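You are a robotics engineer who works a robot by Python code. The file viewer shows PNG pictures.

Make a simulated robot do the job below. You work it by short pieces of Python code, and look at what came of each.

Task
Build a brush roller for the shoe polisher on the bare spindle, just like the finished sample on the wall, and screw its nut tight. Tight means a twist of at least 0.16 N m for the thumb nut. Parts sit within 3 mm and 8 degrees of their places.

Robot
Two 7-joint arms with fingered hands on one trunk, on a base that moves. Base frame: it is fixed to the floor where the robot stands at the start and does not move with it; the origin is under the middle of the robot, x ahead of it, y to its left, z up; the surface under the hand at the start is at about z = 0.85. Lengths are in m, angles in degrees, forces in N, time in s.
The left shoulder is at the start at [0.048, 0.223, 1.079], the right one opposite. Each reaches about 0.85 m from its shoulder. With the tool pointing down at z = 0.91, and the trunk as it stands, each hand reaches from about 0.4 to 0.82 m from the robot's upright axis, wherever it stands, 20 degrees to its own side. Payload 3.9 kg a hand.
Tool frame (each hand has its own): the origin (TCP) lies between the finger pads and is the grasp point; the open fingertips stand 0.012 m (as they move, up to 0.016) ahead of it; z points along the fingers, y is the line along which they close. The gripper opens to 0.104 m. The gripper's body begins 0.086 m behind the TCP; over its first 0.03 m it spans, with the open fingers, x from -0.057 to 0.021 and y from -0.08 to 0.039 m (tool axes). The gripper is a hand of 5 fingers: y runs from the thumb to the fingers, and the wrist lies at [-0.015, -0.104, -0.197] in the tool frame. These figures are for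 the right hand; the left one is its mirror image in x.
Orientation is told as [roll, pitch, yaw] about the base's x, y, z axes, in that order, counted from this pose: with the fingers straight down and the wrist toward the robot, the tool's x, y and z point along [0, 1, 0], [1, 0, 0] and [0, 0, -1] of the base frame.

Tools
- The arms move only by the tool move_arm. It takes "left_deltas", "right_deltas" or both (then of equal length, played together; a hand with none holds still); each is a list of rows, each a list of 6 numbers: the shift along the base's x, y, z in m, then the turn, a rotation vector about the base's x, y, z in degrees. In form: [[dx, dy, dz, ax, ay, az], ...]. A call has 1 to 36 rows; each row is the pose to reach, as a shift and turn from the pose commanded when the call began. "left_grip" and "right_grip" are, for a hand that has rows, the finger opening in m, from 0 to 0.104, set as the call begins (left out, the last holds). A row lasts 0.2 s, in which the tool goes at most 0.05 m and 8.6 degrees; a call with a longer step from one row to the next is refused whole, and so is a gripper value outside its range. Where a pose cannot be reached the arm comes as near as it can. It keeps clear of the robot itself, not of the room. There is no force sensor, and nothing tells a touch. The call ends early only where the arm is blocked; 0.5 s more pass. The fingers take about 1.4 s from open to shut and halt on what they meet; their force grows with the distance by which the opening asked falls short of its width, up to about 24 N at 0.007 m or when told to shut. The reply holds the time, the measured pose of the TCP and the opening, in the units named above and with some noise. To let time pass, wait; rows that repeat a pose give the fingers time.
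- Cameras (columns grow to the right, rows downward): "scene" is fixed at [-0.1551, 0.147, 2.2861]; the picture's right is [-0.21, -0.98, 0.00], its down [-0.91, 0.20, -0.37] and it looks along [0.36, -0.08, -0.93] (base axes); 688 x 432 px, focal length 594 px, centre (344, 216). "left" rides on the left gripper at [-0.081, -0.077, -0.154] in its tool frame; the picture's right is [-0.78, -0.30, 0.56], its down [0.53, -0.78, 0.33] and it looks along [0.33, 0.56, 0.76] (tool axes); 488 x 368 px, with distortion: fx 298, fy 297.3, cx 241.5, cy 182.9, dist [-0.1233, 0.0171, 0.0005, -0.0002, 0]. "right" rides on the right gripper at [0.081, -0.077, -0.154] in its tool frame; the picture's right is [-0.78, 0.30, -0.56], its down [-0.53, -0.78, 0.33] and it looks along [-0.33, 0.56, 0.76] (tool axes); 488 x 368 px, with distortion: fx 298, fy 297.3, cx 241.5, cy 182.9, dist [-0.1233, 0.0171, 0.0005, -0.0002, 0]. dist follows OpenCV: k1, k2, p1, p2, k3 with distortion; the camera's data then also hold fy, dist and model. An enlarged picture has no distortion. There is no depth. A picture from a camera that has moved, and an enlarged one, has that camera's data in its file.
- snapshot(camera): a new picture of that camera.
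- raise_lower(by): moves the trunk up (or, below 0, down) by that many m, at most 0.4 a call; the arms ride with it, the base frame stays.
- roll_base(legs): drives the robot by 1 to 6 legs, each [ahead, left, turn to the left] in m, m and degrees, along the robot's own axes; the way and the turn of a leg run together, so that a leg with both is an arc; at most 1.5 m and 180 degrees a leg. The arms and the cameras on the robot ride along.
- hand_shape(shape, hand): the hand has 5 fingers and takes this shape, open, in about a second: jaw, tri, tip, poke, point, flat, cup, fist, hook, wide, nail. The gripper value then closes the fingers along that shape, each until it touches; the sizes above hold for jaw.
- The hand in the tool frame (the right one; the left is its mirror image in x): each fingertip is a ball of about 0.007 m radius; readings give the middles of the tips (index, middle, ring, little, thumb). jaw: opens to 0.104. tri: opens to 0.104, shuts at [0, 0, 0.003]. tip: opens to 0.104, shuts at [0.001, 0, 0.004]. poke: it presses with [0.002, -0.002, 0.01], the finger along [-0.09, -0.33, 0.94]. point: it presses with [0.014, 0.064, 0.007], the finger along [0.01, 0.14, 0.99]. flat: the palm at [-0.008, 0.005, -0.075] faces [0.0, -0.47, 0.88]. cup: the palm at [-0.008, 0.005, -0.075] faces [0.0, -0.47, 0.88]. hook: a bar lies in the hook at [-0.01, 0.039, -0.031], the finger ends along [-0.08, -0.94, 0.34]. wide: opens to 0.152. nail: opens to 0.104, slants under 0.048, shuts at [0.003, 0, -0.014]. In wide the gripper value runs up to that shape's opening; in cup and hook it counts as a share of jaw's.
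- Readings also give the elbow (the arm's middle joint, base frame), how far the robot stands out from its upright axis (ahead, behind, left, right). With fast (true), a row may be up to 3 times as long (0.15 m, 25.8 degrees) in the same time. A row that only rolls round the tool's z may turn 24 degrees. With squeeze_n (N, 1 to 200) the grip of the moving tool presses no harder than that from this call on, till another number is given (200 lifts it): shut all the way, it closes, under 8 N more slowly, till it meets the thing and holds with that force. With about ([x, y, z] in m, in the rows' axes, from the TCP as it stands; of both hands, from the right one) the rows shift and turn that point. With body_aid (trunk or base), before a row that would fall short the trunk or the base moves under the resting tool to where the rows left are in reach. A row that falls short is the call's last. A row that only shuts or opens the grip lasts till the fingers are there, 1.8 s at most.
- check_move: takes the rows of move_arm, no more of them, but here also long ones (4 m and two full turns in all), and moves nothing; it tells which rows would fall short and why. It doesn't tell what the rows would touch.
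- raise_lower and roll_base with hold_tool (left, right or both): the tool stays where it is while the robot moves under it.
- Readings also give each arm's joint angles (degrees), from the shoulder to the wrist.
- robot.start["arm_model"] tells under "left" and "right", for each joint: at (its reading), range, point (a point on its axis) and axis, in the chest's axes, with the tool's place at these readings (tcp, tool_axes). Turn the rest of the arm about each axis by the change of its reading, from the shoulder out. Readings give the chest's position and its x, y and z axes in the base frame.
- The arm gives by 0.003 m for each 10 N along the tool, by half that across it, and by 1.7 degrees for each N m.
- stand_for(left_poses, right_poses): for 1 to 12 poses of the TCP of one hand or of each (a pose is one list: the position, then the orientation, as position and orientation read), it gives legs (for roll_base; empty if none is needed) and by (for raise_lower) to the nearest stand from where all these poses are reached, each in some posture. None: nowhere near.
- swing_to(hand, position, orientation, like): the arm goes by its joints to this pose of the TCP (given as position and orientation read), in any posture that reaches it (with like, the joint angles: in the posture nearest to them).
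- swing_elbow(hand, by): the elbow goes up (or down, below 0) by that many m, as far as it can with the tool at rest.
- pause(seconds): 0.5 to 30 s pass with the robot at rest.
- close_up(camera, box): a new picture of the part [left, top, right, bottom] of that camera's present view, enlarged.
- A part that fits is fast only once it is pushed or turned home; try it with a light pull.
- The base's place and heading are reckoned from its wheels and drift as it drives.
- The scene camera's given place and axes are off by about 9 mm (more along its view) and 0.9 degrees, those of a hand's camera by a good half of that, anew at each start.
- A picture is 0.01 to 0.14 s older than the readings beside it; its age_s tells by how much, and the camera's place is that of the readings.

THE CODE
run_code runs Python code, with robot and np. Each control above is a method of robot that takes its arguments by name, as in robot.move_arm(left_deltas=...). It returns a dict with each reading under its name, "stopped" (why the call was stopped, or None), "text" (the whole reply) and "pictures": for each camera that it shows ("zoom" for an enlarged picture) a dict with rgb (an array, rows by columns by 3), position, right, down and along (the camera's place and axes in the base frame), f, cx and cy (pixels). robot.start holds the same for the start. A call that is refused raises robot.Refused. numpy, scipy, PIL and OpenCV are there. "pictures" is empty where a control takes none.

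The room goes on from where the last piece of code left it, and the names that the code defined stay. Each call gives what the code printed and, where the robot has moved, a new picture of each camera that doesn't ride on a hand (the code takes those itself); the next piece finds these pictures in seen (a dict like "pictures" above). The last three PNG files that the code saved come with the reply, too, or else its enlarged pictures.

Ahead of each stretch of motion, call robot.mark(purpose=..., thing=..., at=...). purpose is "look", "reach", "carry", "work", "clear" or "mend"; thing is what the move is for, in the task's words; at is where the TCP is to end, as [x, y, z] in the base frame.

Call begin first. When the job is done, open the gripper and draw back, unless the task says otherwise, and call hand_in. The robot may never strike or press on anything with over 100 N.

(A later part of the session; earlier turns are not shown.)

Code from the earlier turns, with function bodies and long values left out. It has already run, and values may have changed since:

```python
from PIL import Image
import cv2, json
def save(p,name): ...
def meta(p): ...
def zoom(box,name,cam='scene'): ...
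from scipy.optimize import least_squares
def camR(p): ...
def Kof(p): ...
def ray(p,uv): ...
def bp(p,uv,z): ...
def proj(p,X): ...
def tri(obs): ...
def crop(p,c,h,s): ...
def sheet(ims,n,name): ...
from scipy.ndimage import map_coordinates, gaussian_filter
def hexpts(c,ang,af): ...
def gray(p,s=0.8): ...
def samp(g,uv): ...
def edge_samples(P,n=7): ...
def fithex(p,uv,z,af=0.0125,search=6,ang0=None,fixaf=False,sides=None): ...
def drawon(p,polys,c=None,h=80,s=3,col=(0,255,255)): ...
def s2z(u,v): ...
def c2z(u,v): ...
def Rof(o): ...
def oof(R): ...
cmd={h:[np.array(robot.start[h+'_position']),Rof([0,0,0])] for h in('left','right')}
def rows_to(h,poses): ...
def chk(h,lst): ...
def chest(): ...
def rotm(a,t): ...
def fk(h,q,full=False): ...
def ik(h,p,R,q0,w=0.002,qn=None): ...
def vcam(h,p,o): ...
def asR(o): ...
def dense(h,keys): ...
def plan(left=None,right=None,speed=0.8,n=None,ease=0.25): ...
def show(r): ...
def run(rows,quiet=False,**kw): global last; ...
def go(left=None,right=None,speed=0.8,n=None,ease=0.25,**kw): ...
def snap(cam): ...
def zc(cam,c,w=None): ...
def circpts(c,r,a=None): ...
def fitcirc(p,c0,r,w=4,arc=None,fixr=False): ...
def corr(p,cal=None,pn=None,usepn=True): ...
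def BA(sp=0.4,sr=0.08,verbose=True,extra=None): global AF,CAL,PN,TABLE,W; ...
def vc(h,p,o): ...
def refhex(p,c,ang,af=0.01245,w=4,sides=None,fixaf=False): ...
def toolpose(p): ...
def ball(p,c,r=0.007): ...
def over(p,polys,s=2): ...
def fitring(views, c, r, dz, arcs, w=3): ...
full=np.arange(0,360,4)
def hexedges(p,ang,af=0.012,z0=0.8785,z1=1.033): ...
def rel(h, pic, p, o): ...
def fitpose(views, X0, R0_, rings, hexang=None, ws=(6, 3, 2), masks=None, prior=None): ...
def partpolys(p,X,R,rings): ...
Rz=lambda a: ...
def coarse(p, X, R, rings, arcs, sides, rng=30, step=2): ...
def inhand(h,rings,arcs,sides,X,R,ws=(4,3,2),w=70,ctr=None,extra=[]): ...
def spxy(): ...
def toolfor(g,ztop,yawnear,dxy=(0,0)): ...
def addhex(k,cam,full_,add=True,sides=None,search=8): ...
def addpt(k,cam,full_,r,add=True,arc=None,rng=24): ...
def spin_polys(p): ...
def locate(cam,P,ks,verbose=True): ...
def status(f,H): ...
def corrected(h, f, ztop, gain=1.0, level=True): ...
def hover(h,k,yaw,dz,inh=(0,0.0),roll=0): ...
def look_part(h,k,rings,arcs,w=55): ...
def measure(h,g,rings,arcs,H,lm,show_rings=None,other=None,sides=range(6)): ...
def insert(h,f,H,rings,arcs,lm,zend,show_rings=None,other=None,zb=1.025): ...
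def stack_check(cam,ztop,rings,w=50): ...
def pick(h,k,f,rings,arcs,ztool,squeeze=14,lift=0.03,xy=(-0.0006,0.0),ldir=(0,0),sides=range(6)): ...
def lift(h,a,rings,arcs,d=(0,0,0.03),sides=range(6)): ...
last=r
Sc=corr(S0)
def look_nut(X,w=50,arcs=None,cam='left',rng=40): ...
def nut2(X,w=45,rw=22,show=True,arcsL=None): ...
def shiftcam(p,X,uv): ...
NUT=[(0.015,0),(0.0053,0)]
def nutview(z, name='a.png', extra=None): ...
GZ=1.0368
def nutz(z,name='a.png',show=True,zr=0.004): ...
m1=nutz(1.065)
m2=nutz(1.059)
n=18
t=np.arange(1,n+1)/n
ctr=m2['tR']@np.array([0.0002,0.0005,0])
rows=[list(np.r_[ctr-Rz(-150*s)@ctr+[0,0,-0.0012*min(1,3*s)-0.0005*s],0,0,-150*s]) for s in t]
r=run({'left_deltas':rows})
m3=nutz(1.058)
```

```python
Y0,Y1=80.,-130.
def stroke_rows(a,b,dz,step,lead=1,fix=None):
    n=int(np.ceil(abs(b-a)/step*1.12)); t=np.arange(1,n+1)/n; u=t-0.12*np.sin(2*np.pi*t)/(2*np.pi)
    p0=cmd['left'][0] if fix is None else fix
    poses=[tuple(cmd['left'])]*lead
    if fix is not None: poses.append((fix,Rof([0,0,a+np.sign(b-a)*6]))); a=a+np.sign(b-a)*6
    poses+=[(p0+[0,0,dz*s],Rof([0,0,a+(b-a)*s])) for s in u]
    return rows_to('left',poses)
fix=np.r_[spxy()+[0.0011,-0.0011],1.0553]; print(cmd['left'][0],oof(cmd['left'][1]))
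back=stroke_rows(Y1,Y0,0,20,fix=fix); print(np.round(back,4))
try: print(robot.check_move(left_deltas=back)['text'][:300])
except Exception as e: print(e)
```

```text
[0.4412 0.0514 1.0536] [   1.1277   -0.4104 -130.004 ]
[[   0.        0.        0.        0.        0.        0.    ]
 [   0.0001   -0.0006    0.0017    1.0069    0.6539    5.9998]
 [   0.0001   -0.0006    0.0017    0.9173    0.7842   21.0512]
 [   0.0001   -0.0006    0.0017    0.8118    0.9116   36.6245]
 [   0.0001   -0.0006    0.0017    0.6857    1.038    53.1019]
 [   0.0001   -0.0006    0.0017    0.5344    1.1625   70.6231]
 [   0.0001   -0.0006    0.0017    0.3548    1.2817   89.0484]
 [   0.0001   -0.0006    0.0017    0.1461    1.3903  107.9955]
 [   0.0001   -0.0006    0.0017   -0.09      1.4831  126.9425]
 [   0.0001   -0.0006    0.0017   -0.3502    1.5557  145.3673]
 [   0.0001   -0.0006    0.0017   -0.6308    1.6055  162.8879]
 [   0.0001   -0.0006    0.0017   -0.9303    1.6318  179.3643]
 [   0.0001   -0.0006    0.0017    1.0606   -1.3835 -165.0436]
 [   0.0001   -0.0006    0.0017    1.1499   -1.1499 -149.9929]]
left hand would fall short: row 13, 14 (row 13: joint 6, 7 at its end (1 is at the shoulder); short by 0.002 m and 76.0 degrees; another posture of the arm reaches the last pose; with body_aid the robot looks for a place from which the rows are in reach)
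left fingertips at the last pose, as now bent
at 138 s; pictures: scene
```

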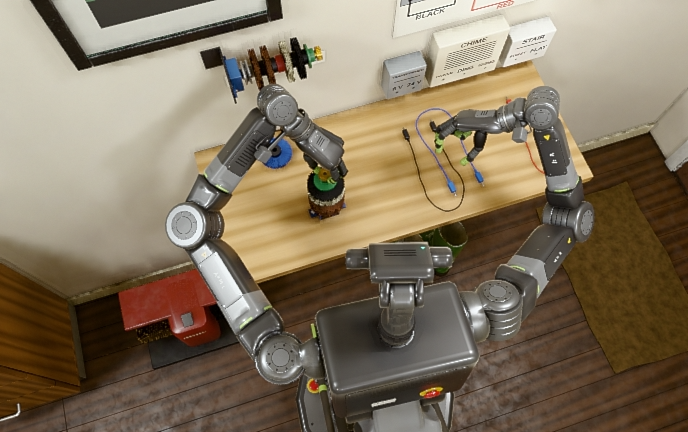

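```python
def unwrap(rows):
    rows=np.array(rows); prev=np.zeros(3)
    for r_ in rows:
        v=r_[3:].copy(); th=np.linalg.norm(v)
        if th>90:
            w=v*(1-360/th)
            if np.linalg.norm(w-prev)<np.linalg.norm(v-prev): v=w
        r_[3:]=v; prev=v
    return rows.tolist()
back=unwrap(back); print(np.round(back[-3:],3))
print(robot.check_move(left_deltas=back)['text'][:300])
```

```text
[[  0.     -0.001   0.002  -0.93    1.632 179.364]
 [  0.     -0.001   0.002  -1.253   1.634 194.936]
 [  0.     -0.001   0.002  -1.61    1.61  209.986]]
every row is in reach
left fingertips at the last pose, as now bent (base frame): [[0.451, 0.069, 1.053], [0.434, 0.071, 1.053], [0.414, 0.053, 1.122], [0.403, 0.053, 1.128], [0.437, 0.034, 1.054]]
at 138 s; pictures: scene
```

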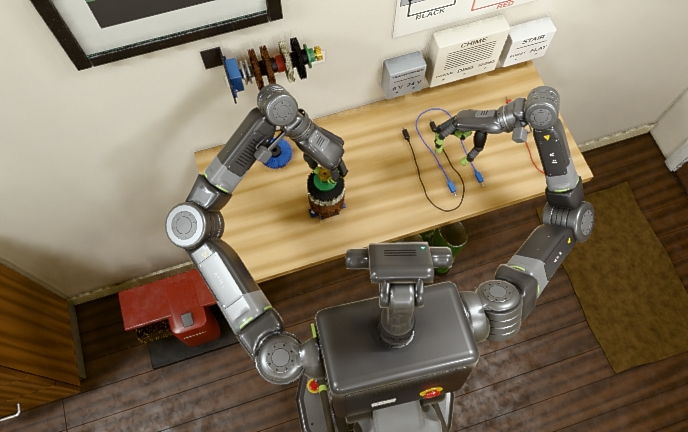

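```python
t0=last['clock']
r=run({'left_deltas':back},left_grip=0.043); print(r['clock']-t0,r['left_fingertips'],r['left_elbow'])
m4=nutz(1.058); print('nut in tool',m4['tR'].T@(np.r_[spxy(),1.0584]-m4['tp'])*1e3)
fw=unwrap(stroke_rows(Y0,Y1,-0.0007,17)); print(len(fw),robot.check_move(left_deltas=fw)['text'][:100])
```

```text
left [0.4408, 0.0525, 1.0578] [-0.1, -0.1, 80.3] open 0.0431 err mm [-0.5  1.7  2.5] q [143.5, 3.6, -114.9, 87.8, 118.6, -108.6, 147.3]
right [0.4194, -0.239, 1.0708] [27.9, -9.0, 47.9] open 0.0465 err mm [-0.6  1.   0.8] q [65.8, 52.7, -13.7, 101.8, -69.0, 97.5, -172.2]
t 142.3 stopped None base [-0.0022, 0.0003, -0.1] chest [0.0088, -0.003, 1.0839]
4.300000000000011 [[-0.0077, 0.0277, 0.0038], [0.0092, 0.0294, 0.0043], [0.0251, -0.0065, -0.0544], [0.0357, -0.0089, -0.062], [0.0, -0.0299, 0.0036]] [0.2828, 0.2253, 1.3104]
nut top over flange 17.38 mm, sideways 1.74 mm | tool [0.4419 0.0542 1.0562] [-0.  -0.  80.4]
nut in tool [ 1.2834 -2.5091 -2.2128]
15 every row is in reach
left fingertips at the last pose, as now bent (base frame): [[0.416, 0.036, 1.
at 142 s; pictures: scene, a.png
```

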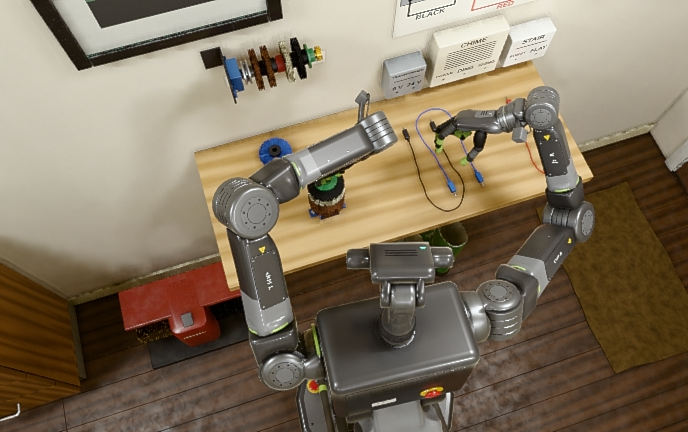

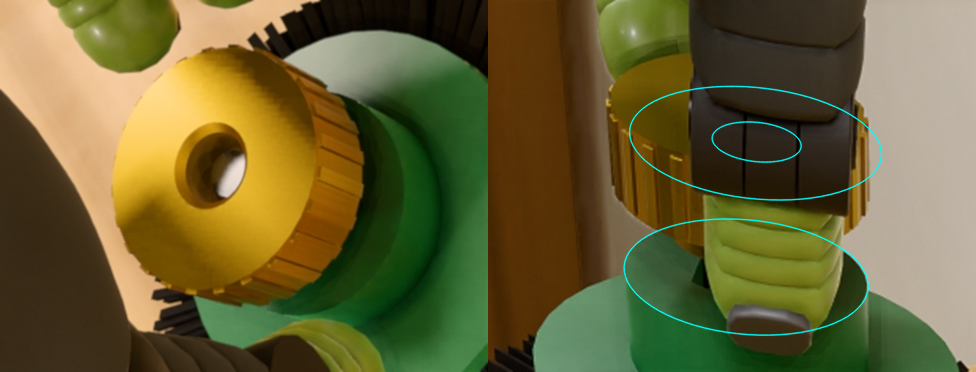

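```python
Xn=bp(m4['pl'],(211,166),1.0584); print('nut in tool (seen)',m4['tR'].T@(Xn-m4['tp'])*1e3,Xn)
t0=last['clock']
r=run({'left_deltas':fw},left_grip=0.0,squeeze_n=12); print(r['clock']-t0,r['left_fingertips'],r['left_elbow'])
m5=nutz(1.0577,zr=0.002); print(m5['tR'].T@(m5['Y']-m5['tp'])*1e3)
```

```text
nut in tool (seen) [ 0.881  -0.0484 -2.2115] [0.441  0.0543 1.0584]
left [0.4393, 0.0537, 1.0565] [0.2, -0.2, -130.1] open 0.0222 err mm [-2.   2.9  1.9] q [110.7, 26.2, -78.4, 79.5, 134.6, -95.8, -66.2]
right [0.419, -0.2388, 1.0712] [27.9, -8.9, 47.9] open 0.0465 err mm [-1.   1.2  1.2] q [65.5, 52.4, -13.0, 101.8, -69.3, 97.9, -172.2]
t 146.5 stopped None base [-0.0022, 0.0004, -0.1] chest [0.009, -0.0006, 1.0834]
4.199999999999989 [[-0.0092, 0.017, 0.0042], [0.0102, 0.0176, 0.0035], [0.0253, -0.0044, -0.0655], [0.0372, -0.0043, -0.0712], [-0.0006, -0.0188, 0.0035]] [0.3414, 0.3508, 1.1505]
nut top over flange 20.69 mm, sideways -0.07 mm | tool [0.4386 0.0532 1.0554] [   0.1   -0.2 -130.1]
[ 1.99    0.008  -2.1082]
at 146 s; pictures: scene, a.png
```

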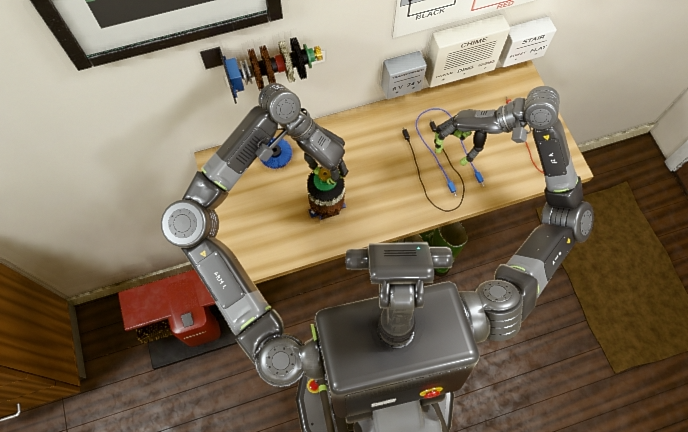

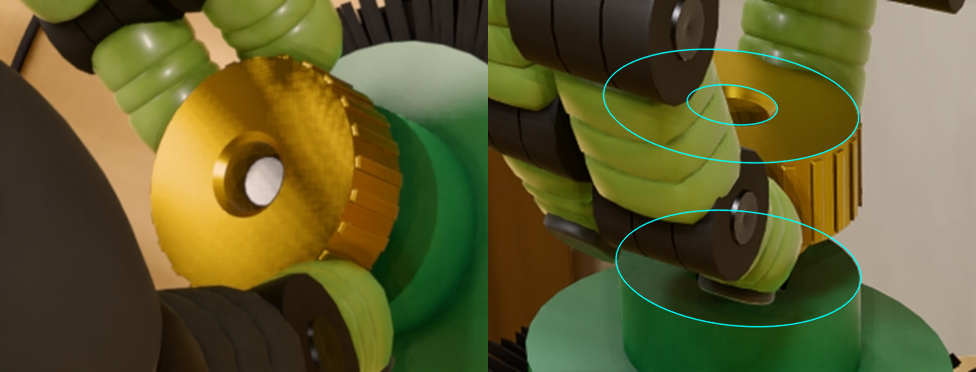

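```python
H=[m5['Y'][2]]; ims=[]
def cycle(sq=12,fix=None,y1=Y1,step=17,dz=-0.00075):
    a=oof(cmd['left'][1])[2]
    r=run({'left_deltas':unwrap(stroke_rows(a,Y0,0,20,fix=fix))},left_grip=0.043,quiet=True)
    if r['stopped']: return None
    r=run({'left_deltas':unwrap(stroke_rows(Y0,y1,dz,step))},left_grip=0.0,squeeze_n=sq,quiet=True)
    print(r['clock'],r['left_position'],r['left_orientation'],r['left_opening'],'err',np.round((r['left_position']-cmd['left'][0])*1e3,1),r['left_fingertips'][0],r['left_fingertips'][1],r['left_fingertips'][4],r['left_elbow'])
    return None if r['stopped'] else r
for i in range(5):
    r=cycle(fix=cmd['left'][0]+[0.0005,-0.0012,0.0003] if i==0 else None)
    if r is None: break
    m=nutz(H[-1]-0.0007,zr=0.0015,show=False); H.append(m['Y'][2])
    ims+=[over(m['pl'],[],1),over(m['pr'],[proj(m['pr'],circpts(m['Y'],r_)) for r_,dz in NUT],1)]
    if H[-1]-GZ<0.0171 or H[-2]-H[-1]<0.0003: break
sheet(ims[-6:],2,'a.png')
```

```text
155.3 [0.4397, 0.0532, 1.057] [0.4, 0.1, -129.9] 0.0236 err [-2.1  3.6  2.9] [-0.0096, 0.0173, 0.0034] [0.0073, 0.0188, 0.0039] [-0.0002, -0.0192, 0.0033] [0.3401, 0.3525, 1.1536]
nut top over flange 20.09 mm, sideways -0.04 mm | tool [0.4392 0.053  1.056 ] [   0.3    0.1 -129.9]
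163.5 [0.4404, 0.0548, 1.0547] [-0.2, 0.0, -130.0] 0.0222 err [-1.4  5.2  1.3] [-0.0103, 0.0175, 0.0041] [0.0091, 0.0203, 0.0032] [-0.001, -0.018, 0.0026] [0.3416, 0.3505, 1.1548]
nut top over flange 19.40 mm, sideways -0.15 mm | tool [0.4377 0.055  1.0557] [  -0.2   -0.  -130. ]
171.6 [0.4408, 0.0528, 1.0542] [0.2, 0.2, -130.1] 0.0243 err [-1.   3.2  1.6] [-0.008, 0.0184, 0.0027] [0.0091, 0.018, 0.0033] [-0.0024, -0.019, 0.0029] [0.3412, 0.3513, 1.1603]
nut top over flange 18.72 mm, sideways -0.33 mm | tool [0.4383 0.0527 1.0539] [   0.3    0.2 -130.2]
180.3 [0.4399, 0.0537, 1.0535] [0.3, 0.0, -130.2] 0.0221 err [-1.9  4.1  1.6] [-0.0099, 0.018, 0.0045] [0.008, 0.0182, 0.0042] [-0.001, -0.0175, 0.0031] [0.339, 0.3514, 1.1561]
nut top over flange 17.90 mm, sideways -0.29 mm | tool [0.4408 0.0521 1.054 ] [   0.3    0.  -130. ]
189.0 [0.4401, 0.0534, 1.0528] [0.3, -0.4, -129.9] 0.0228 err [-1.7  3.8  1.7] [-0.0094, 0.0184, 0.0045] [0.0093, 0.0189, 0.004] [-0.0007, -0.0193, 0.003] [0.3398, 0.3546, 1.156]
nut top over flange 17.24 mm, sideways -0.02 mm | tool [0.44   0.0538 1.0528] [   0.3   -0.4 -130. ]
at 189 s; pictures: scene, a.png
```

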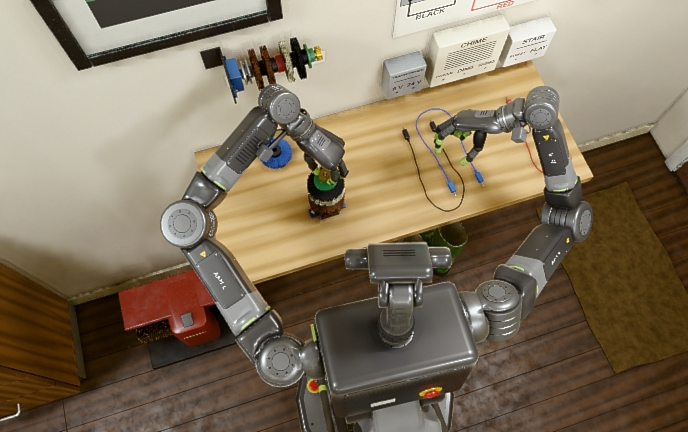

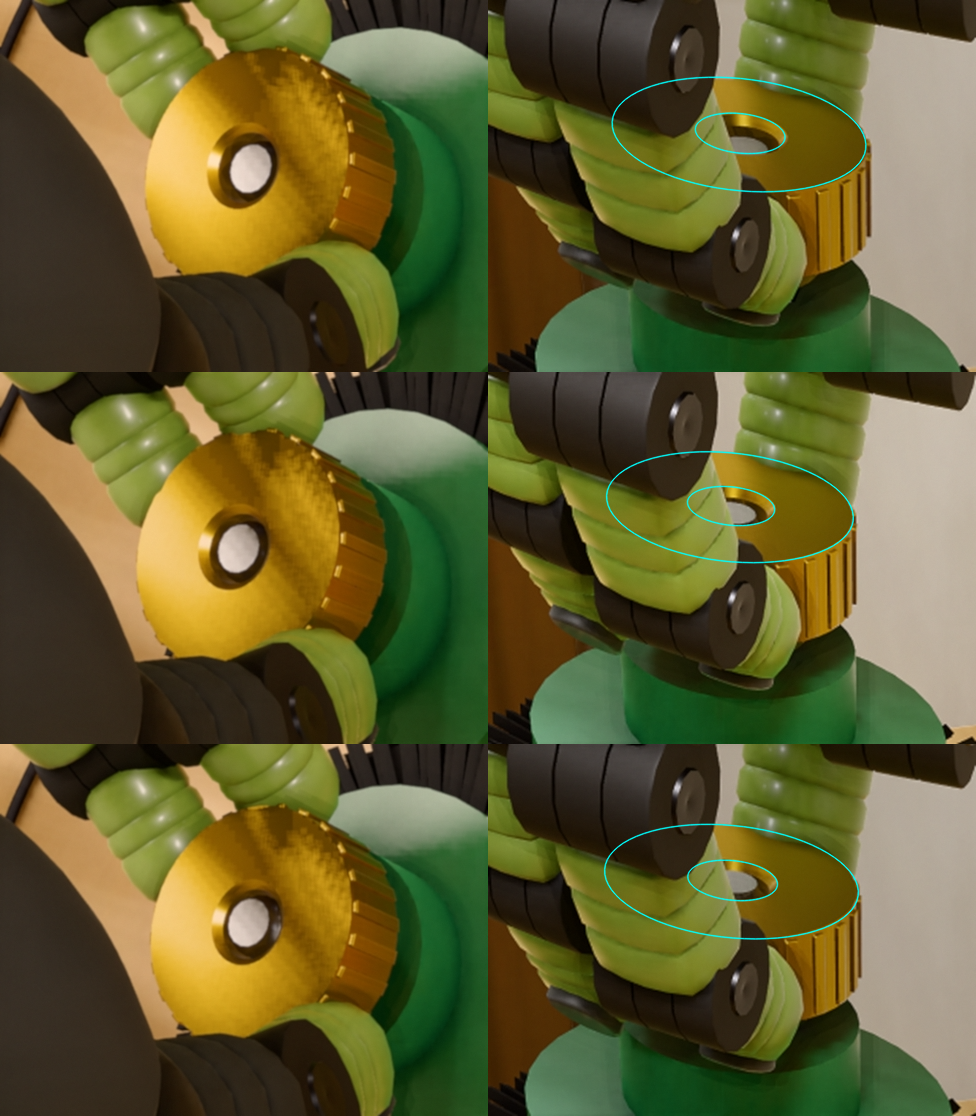

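```python
def ridge(m,N=24,plot=False):
    p=m['pl']; z=m['Y'][2]
    X=coarse(p,np.r_[spxy(),z],np.eye(3),NUT,[full,full],None,rng=30,step=1)
    az=np.degrees(np.arctan2(*(p['position']-X)[[1,0]])); A=az+np.arange(-25,65,0.25)
    g=gray(p,0.6); S=np.array([samp(g,proj(p,circpts(X-[0,0,dz],0.01525,A))) for dz in np.arange(0.0,0.009,0.0002)])
    s=S[8:40].mean(0); s=np.abs(np.gradient(gaussian_filter(s,1))); s=(s-s.mean())*np.hanning(len(s))
    t=S[0:6].max(0); t=(t-gaussian_filter(t,30))*np.hanning(len(t))
    out=[]
    for q in (t,s):
        c=(q*np.exp(1j*np.radians(A*N))).sum(); out.append((round(np.degrees(np.angle(c))/N%(360/N),1),round(abs(c)/np.abs(q).sum(),2)))
    return out,S
ims=[]
for nm,mm in (('m1',m1),('m2',m2),('m3',m3),('m5',m5),('m',m)):
    o,S=ridge(mm); print(nm,o,[ridge(mm,N)[0][0][1] for N in(20,22,24,26,28)]); ims.append(cv2.resize(np.dstack([S]*3).clip(0,255).astype(np.uint8),None,fx=2,fy=2))
r=cycle()
m6=nutz(H[-1]-0.0007,zr=0.0015,name='b.png'); H.append(m6['Y'][2]); o,S=ridge(m6); print(o); ims.append(cv2.resize(np.dstack([S]*3).clip(0,255).astype(np.uint8),None,fx=2,fy=2))
sheet(ims,1,'a.png')
```

```text
m1 [(np.float64(14.4), np.float64(0.67)), (np.float64(12.0), np.float64(0.43))] [np.float64(0.45), np.float64(0.6), np.float64(0.67), np.float64(0.61), np.float64(0.44)]
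m2 [(np.float64(14.1), np.float64(0.66)), (np.float64(11.5), np.float64(0.43))] [np.float64(0.37), np.float64(0.54), np.float64(0.66), np.float64(0.64), np.float64(0.49)]
m3 [(np.float64(3.0), np.float64(0.7)), (np.float64(0.6), np.float64(0.16))] [np.float64(0.32), np.float64(0.56), np.float64(0.7), np.float64(0.64), np.float64(0.42)]
m5 [(np.float64(10.7), np.float64(0.7)), (np.float64(11.0), np.float64(0.15))] [np.float64(0.33), np.float64(0.57), np.float64(0.7), np.float64(0.63), np.float64(0.42)]
m [(np.float64(11.9), np.float64(0.69)), (np.float64(13.0), np.float64(0.13))] [np.float64(0.3), np.float64(0.56), np.float64(0.69), np.float64(0.61), np.float64(0.38)]
197.3 [0.4354, 0.0501, 1.0527] [0.4, -0.2, -130.2] 0.0127 err [-6.4  0.5  2.3] [-0.0086, 0.011, 0.004] [0.0085, 0.0138, 0.0035] [-0.0168, -0.0006, -0.0028] [0.3407, 0.3535, 1.1522]
nut top over flange 17.03 mm, sideways -0.17 mm | tool [0.4324 0.05   1.0518] [   0.3   -0.2 -130.3]
[(np.float64(2.9), np.float64(0.33)), (np.float64(11.2), np.float64(0.03))]
at 197 s; pictures: scene, b.png, a.png
```

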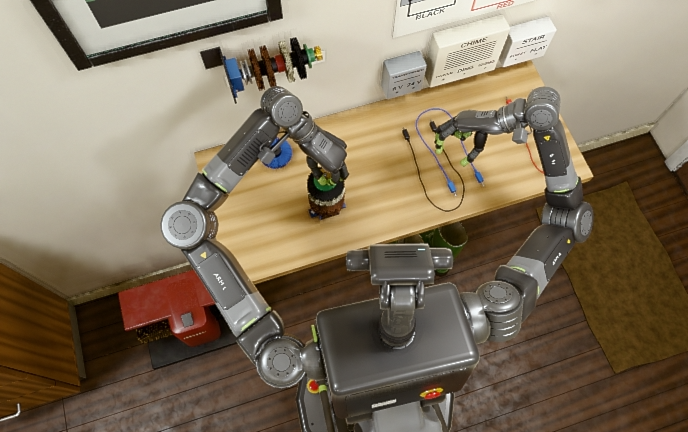

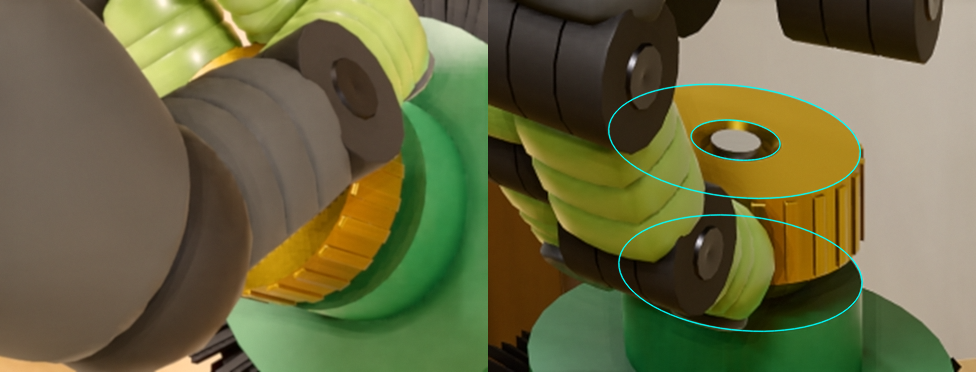

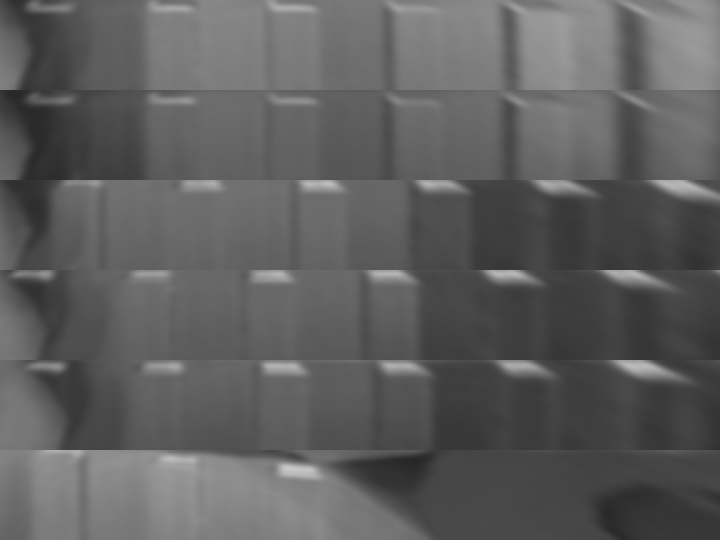

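```python
pr=m6['pr']; G=np.r_[spxy(),GZ]
a=over(pr,[],2); b=over(pr,[proj(pr,circpts(G,0.009)),proj(pr,circpts(G+[0,0,0.006],0.015)),proj(pr,circpts(G,0.015))],2)
s=corr(zc('scene',proj(Sc,np.r_[spxy(),1.055]),w=22))
sheet([a[250:,200:],b[250:,200:],s],2,'a.png'); print(last['text'])
# the sample's nut: length of boss and knurl
zs=corr(zc('scene',(316,54),w=14)); save(zs,'b.png'); print(zs['f'])
```

```text
clock: 197.3
left_position: [0.4354, 0.0501, 1.0527]
left_orientation: [0.4, -0.2, -130.2]
left_opening: 0.0127
left_shape: tri
left_fingertips: [[-0.0086, 0.011, 0.004], [0.0085, 0.0138, 0.0035], [0.0248, -0.0042, -0.066], [0.0364, -0.0057, -0.0709], [-0.0168, -0.0006, -0.0028]]
left_joint angles: [111.7, 26.6, -79.9, 80.6, 135.7, -94.4, -66.5]
left_elbow: [0.3407, 0.3535, 1.1522]
right_position: [0.4166, -0.2399, 1.0712]
right_orientation: [28.0, -8.9, 47.9]
right_opening: 0.0465
right_shape: tri
right_fingertips: [[0.0086, 0.0303, 0.004], [-0.0095, 0.0302, 0.0039], [-0.0251, -0.0067, -0.0549], [-0.0357, -0.009, -0.0614], [-0.0002, -0.0325, 0.0032]]
right_joint angles: [66.3, 52.2, -13.2, 101.6, -69.2, 98.2, -171.8]
right_elbow: [0.2335, -0.4791, 0.9908]
left joints allow a turn about the tool's z of: [80.0, -260.0]
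trunk travel left (down, up): [-0.2, 0.192]
robot x, y, heading: [-0.0023, 0.0004, -0.1]
stands out: [0.574, 0.417, 0.423, 0.557]
chest position: [0.0081, -0.0006, 1.081]
chest axes: [[0.9911, 0.0005, -0.133], [-0.0003, 1.0, 0.0013], [0.133, -0.0012, 0.9911]]
9495.3
at 197 s; pictures: a.png, b.png
```

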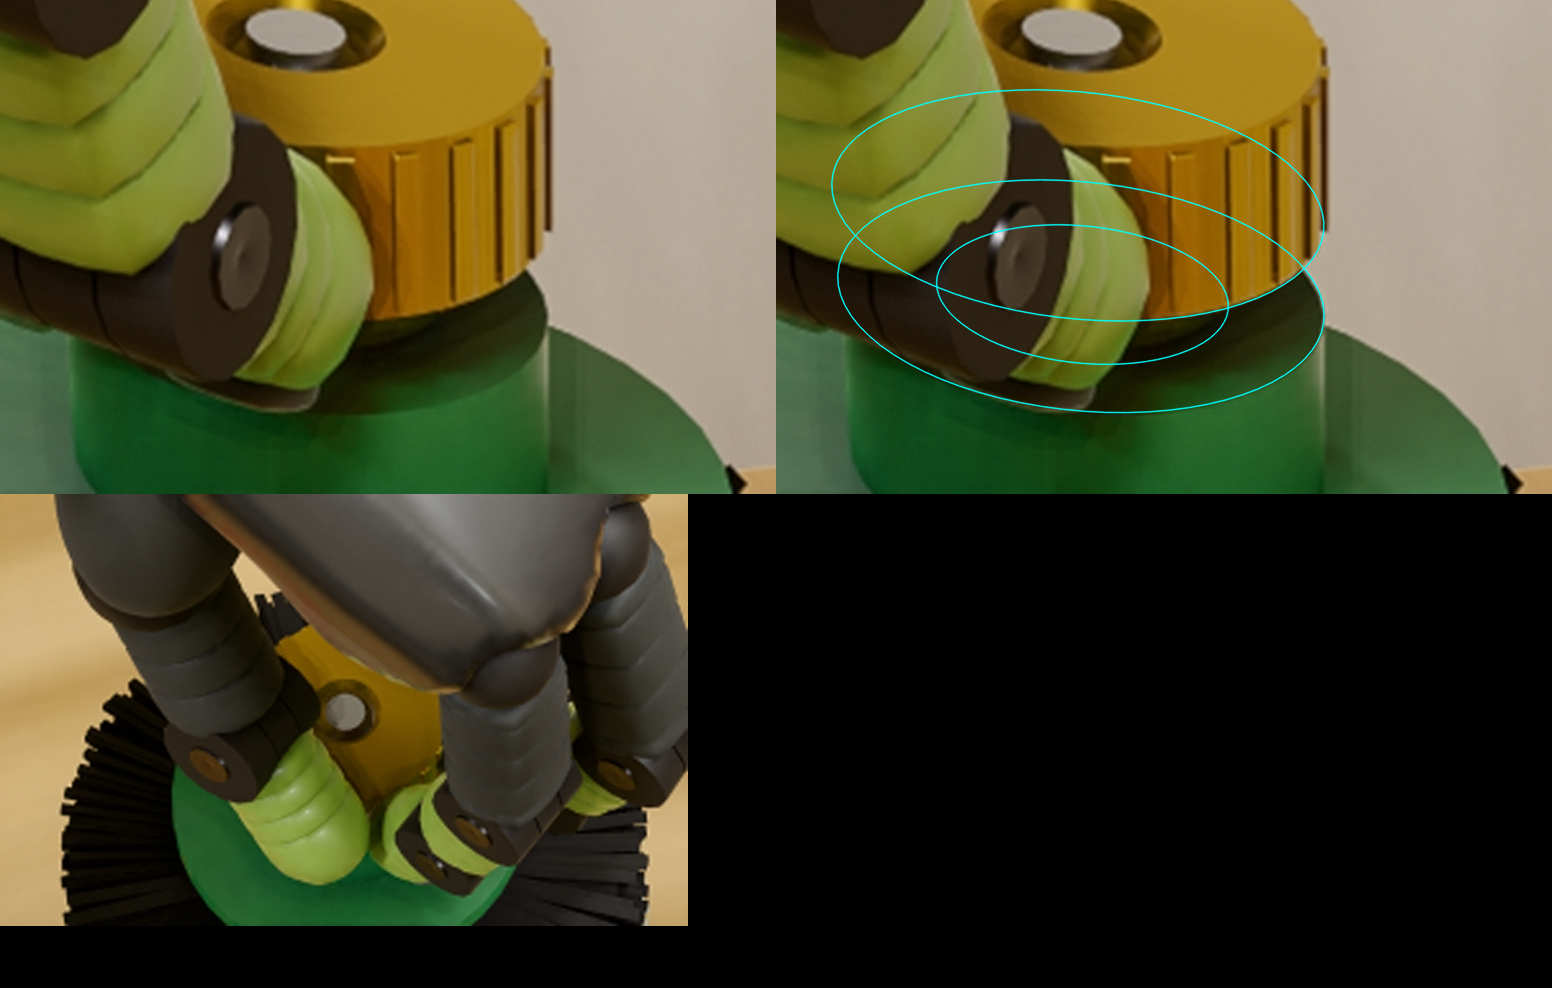

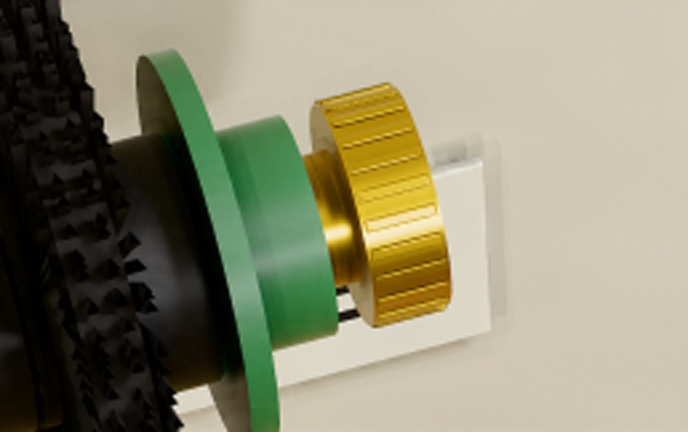

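```python
Y0=-25.
fix=np.r_[spxy()+[0.0013,-0.0012],1.0508]; print(cmd['left'][0])
rows=unwrap(stroke_rows(-130,Y0,0,20,fix=fix))
r=run({'left_deltas':rows},left_grip=0.043); print(r['left_fingertips'])
m7=nutz(GZ+0.017,zr=0.0015,name='b.png'); print(ridge(m7)[0],m7['tR'].T@(m7['Y']-m7['tp'])*1e3)
pr=m7['pr']; im=np.asarray(pr['rgb']).astype(float); im=(255*(im/255)**0.55).astype(np.uint8); q=dict(pr,rgb=im)
sheet([over(q,[],2),over(q,[proj(pr,circpts(G,0.009)),proj(pr,circpts(G+[0,0,0.006],0.015)),proj(pr,circpts(G,0.015))],2)],2,'a.png')
```

```text
[0.4418 0.0496 1.0504]
left [0.4409, 0.0525, 1.0525] [-0.1, 0.1, -24.9] open 0.0434 err mm [-0.6  1.8  1.7] q [140.5, 35.6, -105.2, 116.2, 94.8, -63.5, 58.2]
right [0.4183, -0.2408, 1.0709] [28.0, -9.0, 47.9] open 0.0465 err mm [-1.7 -0.8  0.9] q [66.0, 52.3, -13.1, 101.6, -69.2, 98.1, -172.0]
t 200.8 stopped None base [-0.0022, 0.0003, -0.1] chest [0.0099, -0.0003, 1.0814]
[[-0.0079, 0.0279, 0.0036], [0.0094, 0.0287, 0.0033], [0.0247, -0.0069, -0.0548], [0.0366, -0.0081, -0.0623], [-0.0001, -0.0304, 0.0033]]
nut top over flange 17.12 mm, sideways -0.13 mm | tool [0.4413 0.0506 1.0518] [ -0.    0.3 -24.9]
[(np.float64(8.7), np.float64(0.7)), (np.float64(6.9), np.float64(0.31))] [ 0.7539 -1.7054 -2.1546]
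at 201 s; pictures: scene, b.png, a.png
```

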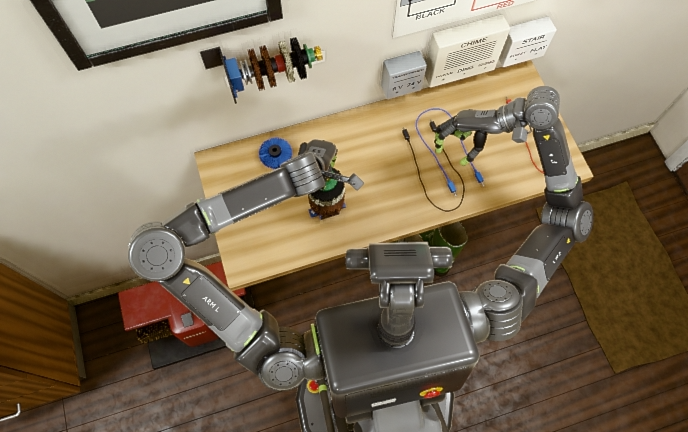

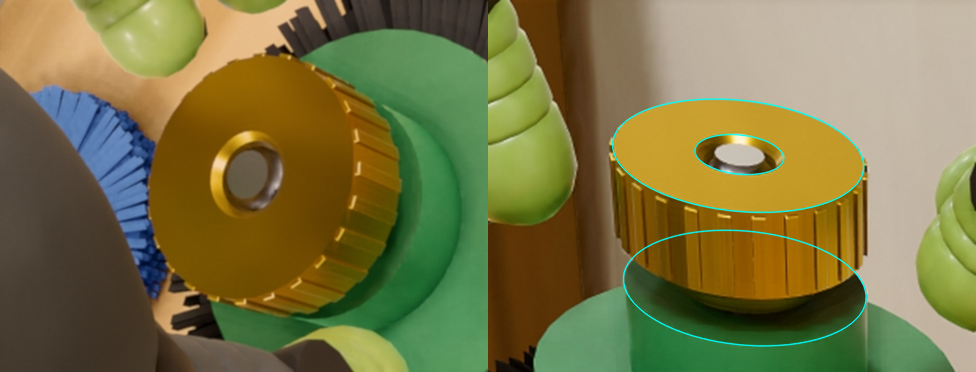

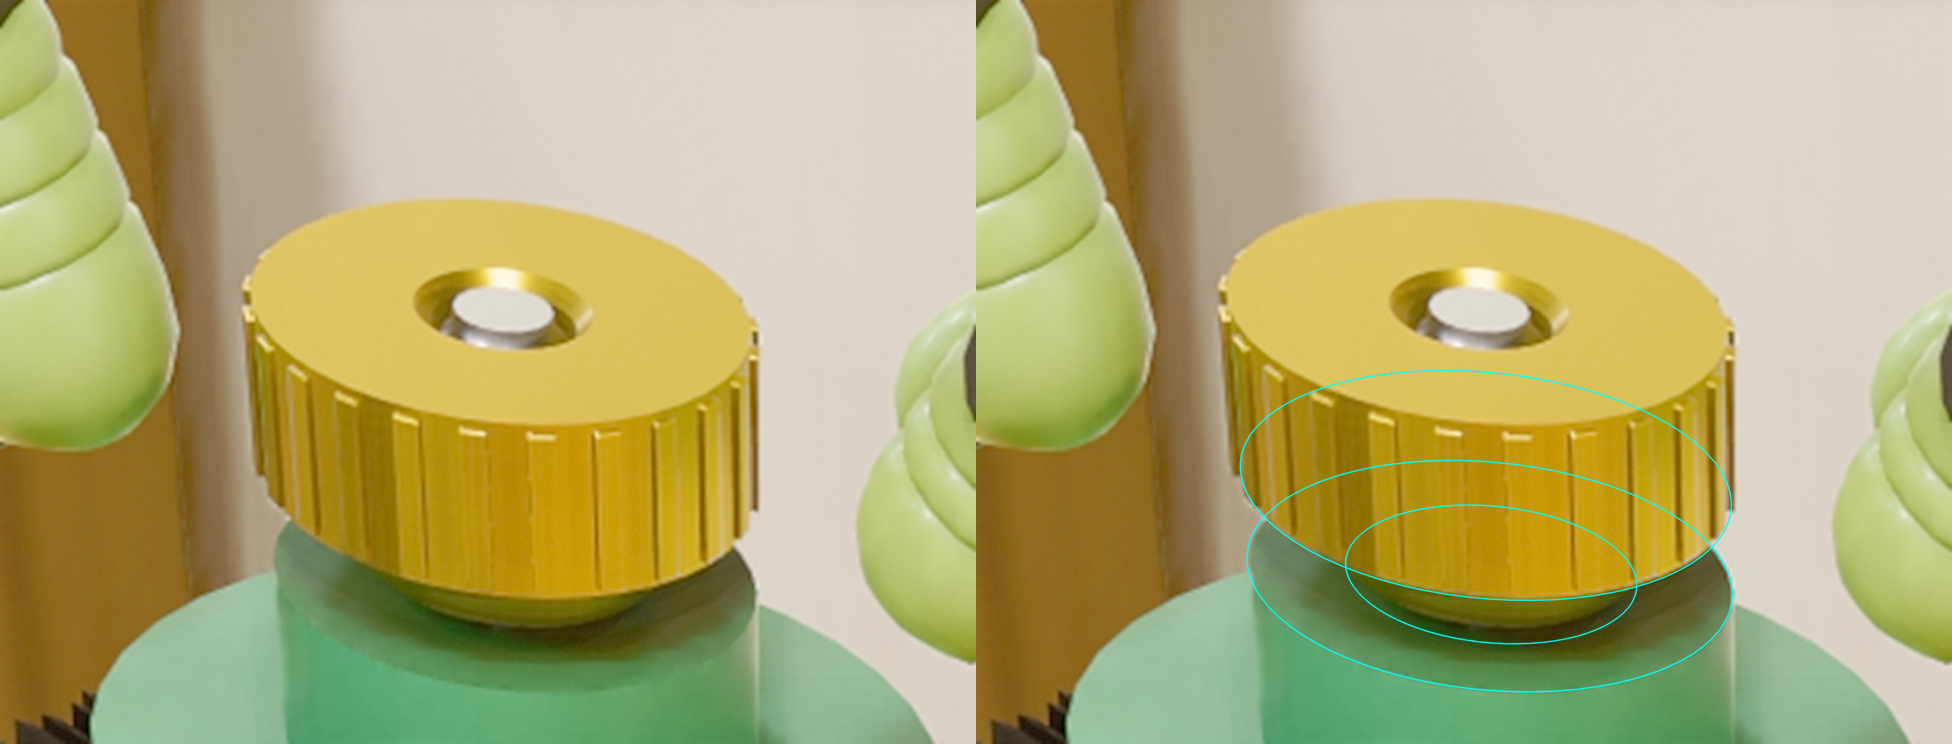

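```python
def ridgeR(m,N=24):
    p=m['pr']; X=m['Y']; az=np.degrees(np.arctan2(*(p['position']-X)[[1,0]])); A=az+np.arange(-35,35,0.25)
    g=gray(p,0.6); S=np.array([samp(g,proj(p,circpts(X-[0,0,dz],0.01525,A))) for dz in np.arange(0.0,0.0016,0.0002)])
    t=S.max(0); t=(t-gaussian_filter(t,30))*np.hanning(len(t)); c=(t*np.exp(1j*np.radians(A*N))).sum()
    return round(np.degrees(np.angle(c))/N%(360/N),1),round(abs(c)/np.abs(t).sum(),2)
print('before',ridgeR(m7),ridge(m7)[0][0])
def turn(a,n,lead=0,**kw):
    rows=[[0]*6]*lead+[[0,0,0,0,0,a*(i+1)/n] for i in range(n)]
    r=run({'left_deltas':rows},quiet=True,**kw)
    m=nutz(GZ+0.017,zr=0.0015)
    print(r['clock'],'cmd yaw',round(oof(cmd['left'][1])[2],2),'read',r['left_orientation'],'pic',np.round(oof(m['tR']),2),'open',r['left_opening'],'err',np.round((r['left_position']-cmd['left'][0])*1e3,1),[r['left_fingertips'][i] for i in(0,1,4)])
    print('ridge R',ridgeR(m),'L',ridge(m)[0][0]); return m
m8=turn(-22,4,lead=2,left_grip=0.0,squeeze_n=24)
```

```text
before (np.float64(8.3), np.float64(0.67)) (np.float64(8.7), np.float64(0.7))
nut top over flange 17.00 mm, sideways -0.29 mm | tool [0.4421 0.0524 1.0514] [ -0.    0.2 -46.8]
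203.4 cmd yaw -47.0 read [-0.1, 0.2, -46.8] pic [ -0.04   0.18 -46.79] open 0.02 err [0.5 3.7 2. ] [[-0.0074, 0.0169, 0.0037], [0.0089, 0.0137, 0.0025], [-0.0046, -0.0195, 0.0024]]
ridge R (np.float64(8.6), np.float64(0.62)) L (np.float64(8.0), np.float64(0.71))
at 203 s; pictures: scene, a.png
```

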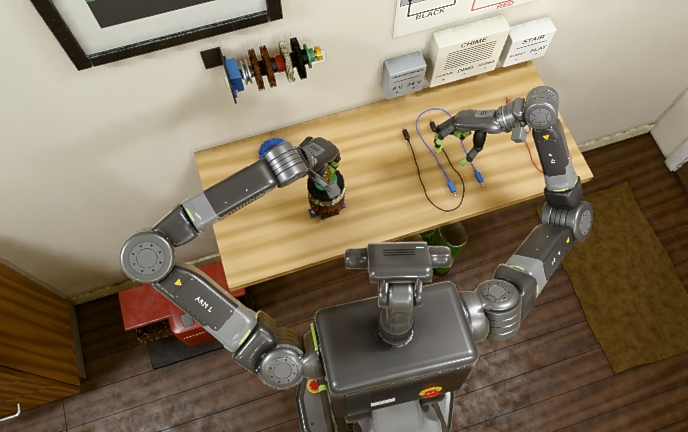

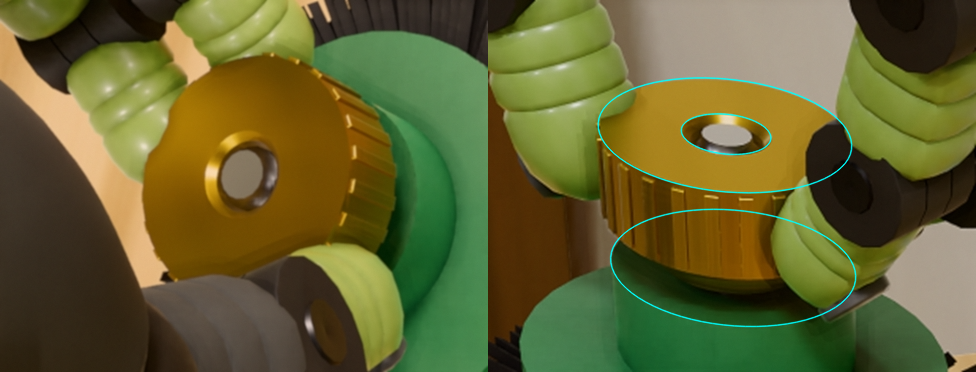

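```python
zs=corr(zc('scene',(314,55),w=21)); print(zs['f'])
# sample frame: origin at the green hub's top centre, z along the spindle toward the nut
def frame(az,el):
    z=np.array([np.cos(np.radians(el))*np.cos(np.radians(az)),np.cos(np.radians(el))*np.sin(np.radians(az)),np.sin(np.radians(el))]); x=np.cross([0,0,1],z); x/=np.linalg.norm(x); return np.c_[x,np.cross(z,x),z]
gs=[gaussian_filter(np.asarray(zs['rgb'])[...,i].astype(float),1.0) for i in range(3)]
def ringpx(X,R,r_,z,A): return proj(zs,X+circpts([0,0,z],r_,A)@R.T)
def draw(X,R,rings): return over(zs,[ringpx(X,R,r_,z,full) for r_,z in rings],2)
R_=frame(-84,0); v=ray(zs,(362,222))[0]; X_=zs['position']+v*1.27/(v@zs['along']); print(X_)
Image.fromarray(draw(X_,R_,[(0.015,0),(0.027,-0.012),(0.027,-0.016),(0.015,0.005),(0.015,0.016)])).save('a.png')
```

```text
9495.3
[0.637  0.0264 1.2279]
at 203 s; pictures: a.png
```

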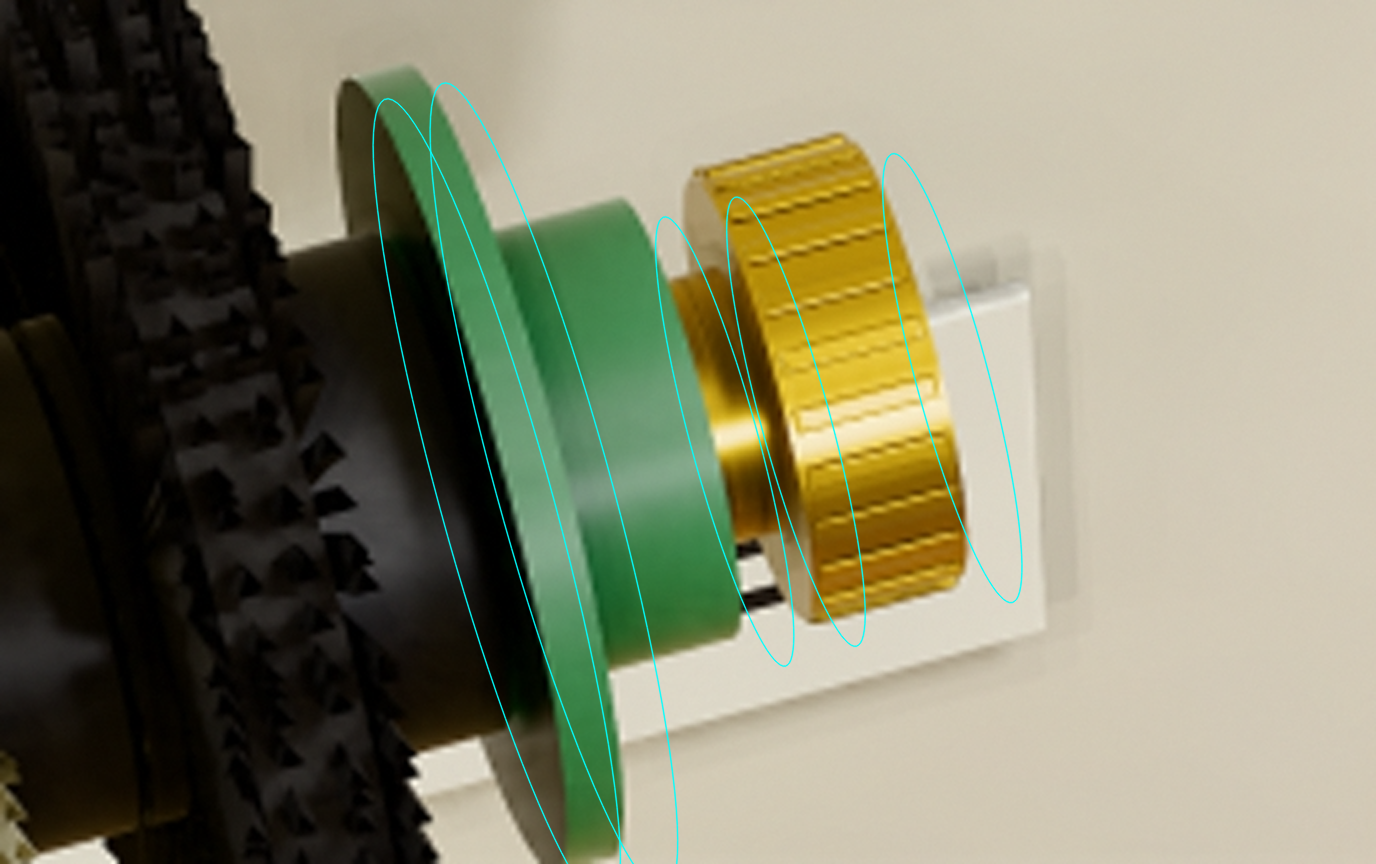

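```python
def smodel(x):
    R=frame(x[3],0); X=x[:3]*1e-3; out=[]
    d=R.T@(zs['position']-X); a0=np.degrees(np.arctan2(d[1],d[0])); near=a0+np.arange(-80,81,4.); far1=a0+np.r_[95:125:3.]; far2=a0-np.r_[95:125:3.]
    for r_,z,A in ((0.015,0,near),(0.027,-0.012,near[(near-a0<20)|(near-a0>55)] if False else near),(0.027,-0.016,np.r_[near,far1,far2]),(0.015,x[4]*1e-3,np.r_[near,far1,far2]),(0.015,x[5]*1e-3,near)):
        out.append((ringpx(X,R,r_,z,A),ringpx(X,R,r_,z,A+0.5)))
    return out
v=ray(zs,(340,208))[0]; x=np.r_[(zs['position']+v*1.318/(v@zs['along']))*1e3,-86,5.5,16.5]
for ww in (7,5,3,2,2):
    M=smodel(x); P=np.vstack([a for a,b in M]); T=np.vstack([b for a,b in M])-P; T/=np.linalg.norm(T,axis=1,keepdims=True); nr=np.c_[T[:,1],-T[:,0]]
    s=np.arange(-ww,ww+.01,0.2); q=P[:,None]+nr[:,None]*s[None,:,None]
    d=np.sqrt(sum((samp(g,q+nr[:,None])-samp(g,q-nr[:,None]))**2 for g in gs)); e=P+nr*s[d.argmax(1)][:,None]; ok=(P[:,1]>3)&(P[:,1]<428)
    o=least_squares(lambda y:((np.vstack([a for a,b in smodel(y)])-e)*nr).sum(1)[ok],x,loss='cauchy',f_scale=0.7); x=o.x
print(x,np.median(abs(o.fun)))
Image.fromarray(draw(x[:3]*1e-3,frame(x[3],0),[(0.015,0),(0.027,-0.012),(0.027,-0.016),(0.015,x[4]*1e-3),(0.015,x[5]*1e-3)])).save('a.png')
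```

```text
[ 655.3223   26.8841 1207.0804  -84.8338    5.1202   16.1258] 0.20523716622311533
at 203 s; pictures: a.png
```

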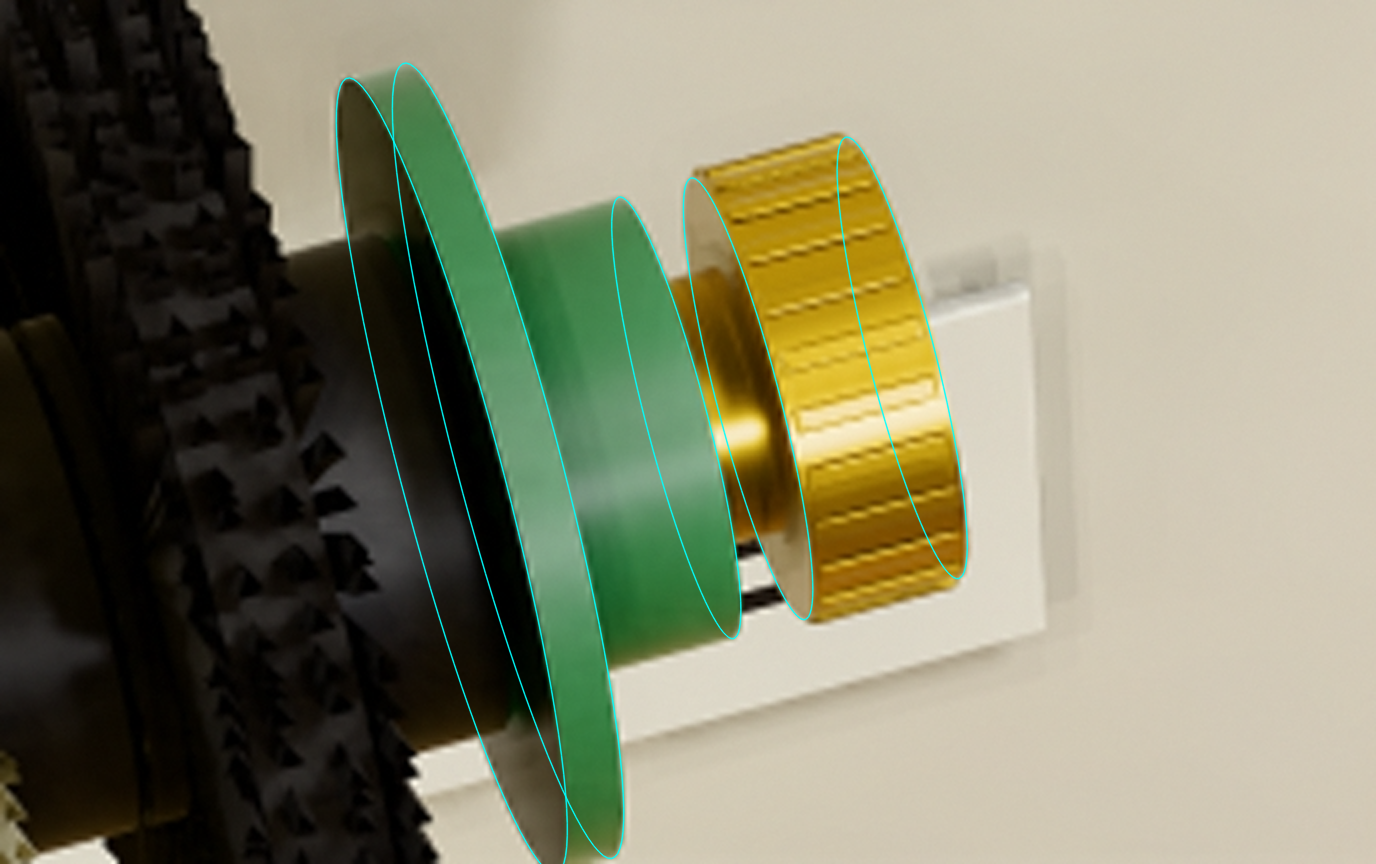

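```python
def twist(a,shift,n,**kw):
    R=cmd['left'][1]; ex=Rz(a/2)@R[:,0]
    rows=[list(np.r_[-shift*ex*(i+1)/n,0,0,a*(i+1)/n]) for i in range(n)]
    r=run({'left_deltas':rows},quiet=True,**kw)
    m=nutz(GZ+0.017,zr=0.0015); e=(r['left_position']-cmd['left'][0]-np.array([-0.0006,0.0018,0.0017]))
    print(r['clock'],'cmd yaw',round(oof(cmd['left'][1])[2],2),'read',r['left_orientation'],'pic',np.round(oof(m['tR']),2),'open',r['left_opening'],'give in tool mm',np.round(cmd['left'][1].T@e*1e3,1),[r['left_fingertips'][i] for i in(0,1,4)],'right',r['right_position'])
    print('ridge R',ridgeR(m),'L',ridge(m)[0][0]); return m
m9=twist(-11,0.0025,3)
```

```text
nut top over flange 17.02 mm, sideways -0.37 mm | tool [0.4416 0.0525 1.0524] [  0.1   0.1 -57.3]
204.4 cmd yaw -58.0 read [0.1, 0.2, -57.3] pic [  0.08   0.12 -57.29] open 0.02 give in tool mm [ 1.3 -0.  -0.9] [[-0.0074, 0.0169, 0.0037], [0.0101, 0.0148, 0.0031], [-0.004, -0.019, 0.0026]] right [0.4195, -0.2391, 1.0693]
ridge R (np.float64(0.1), np.float64(0.67)) L (np.float64(14.1), np.float64(0.7))
at 204 s; pictures: scene, a.png
```

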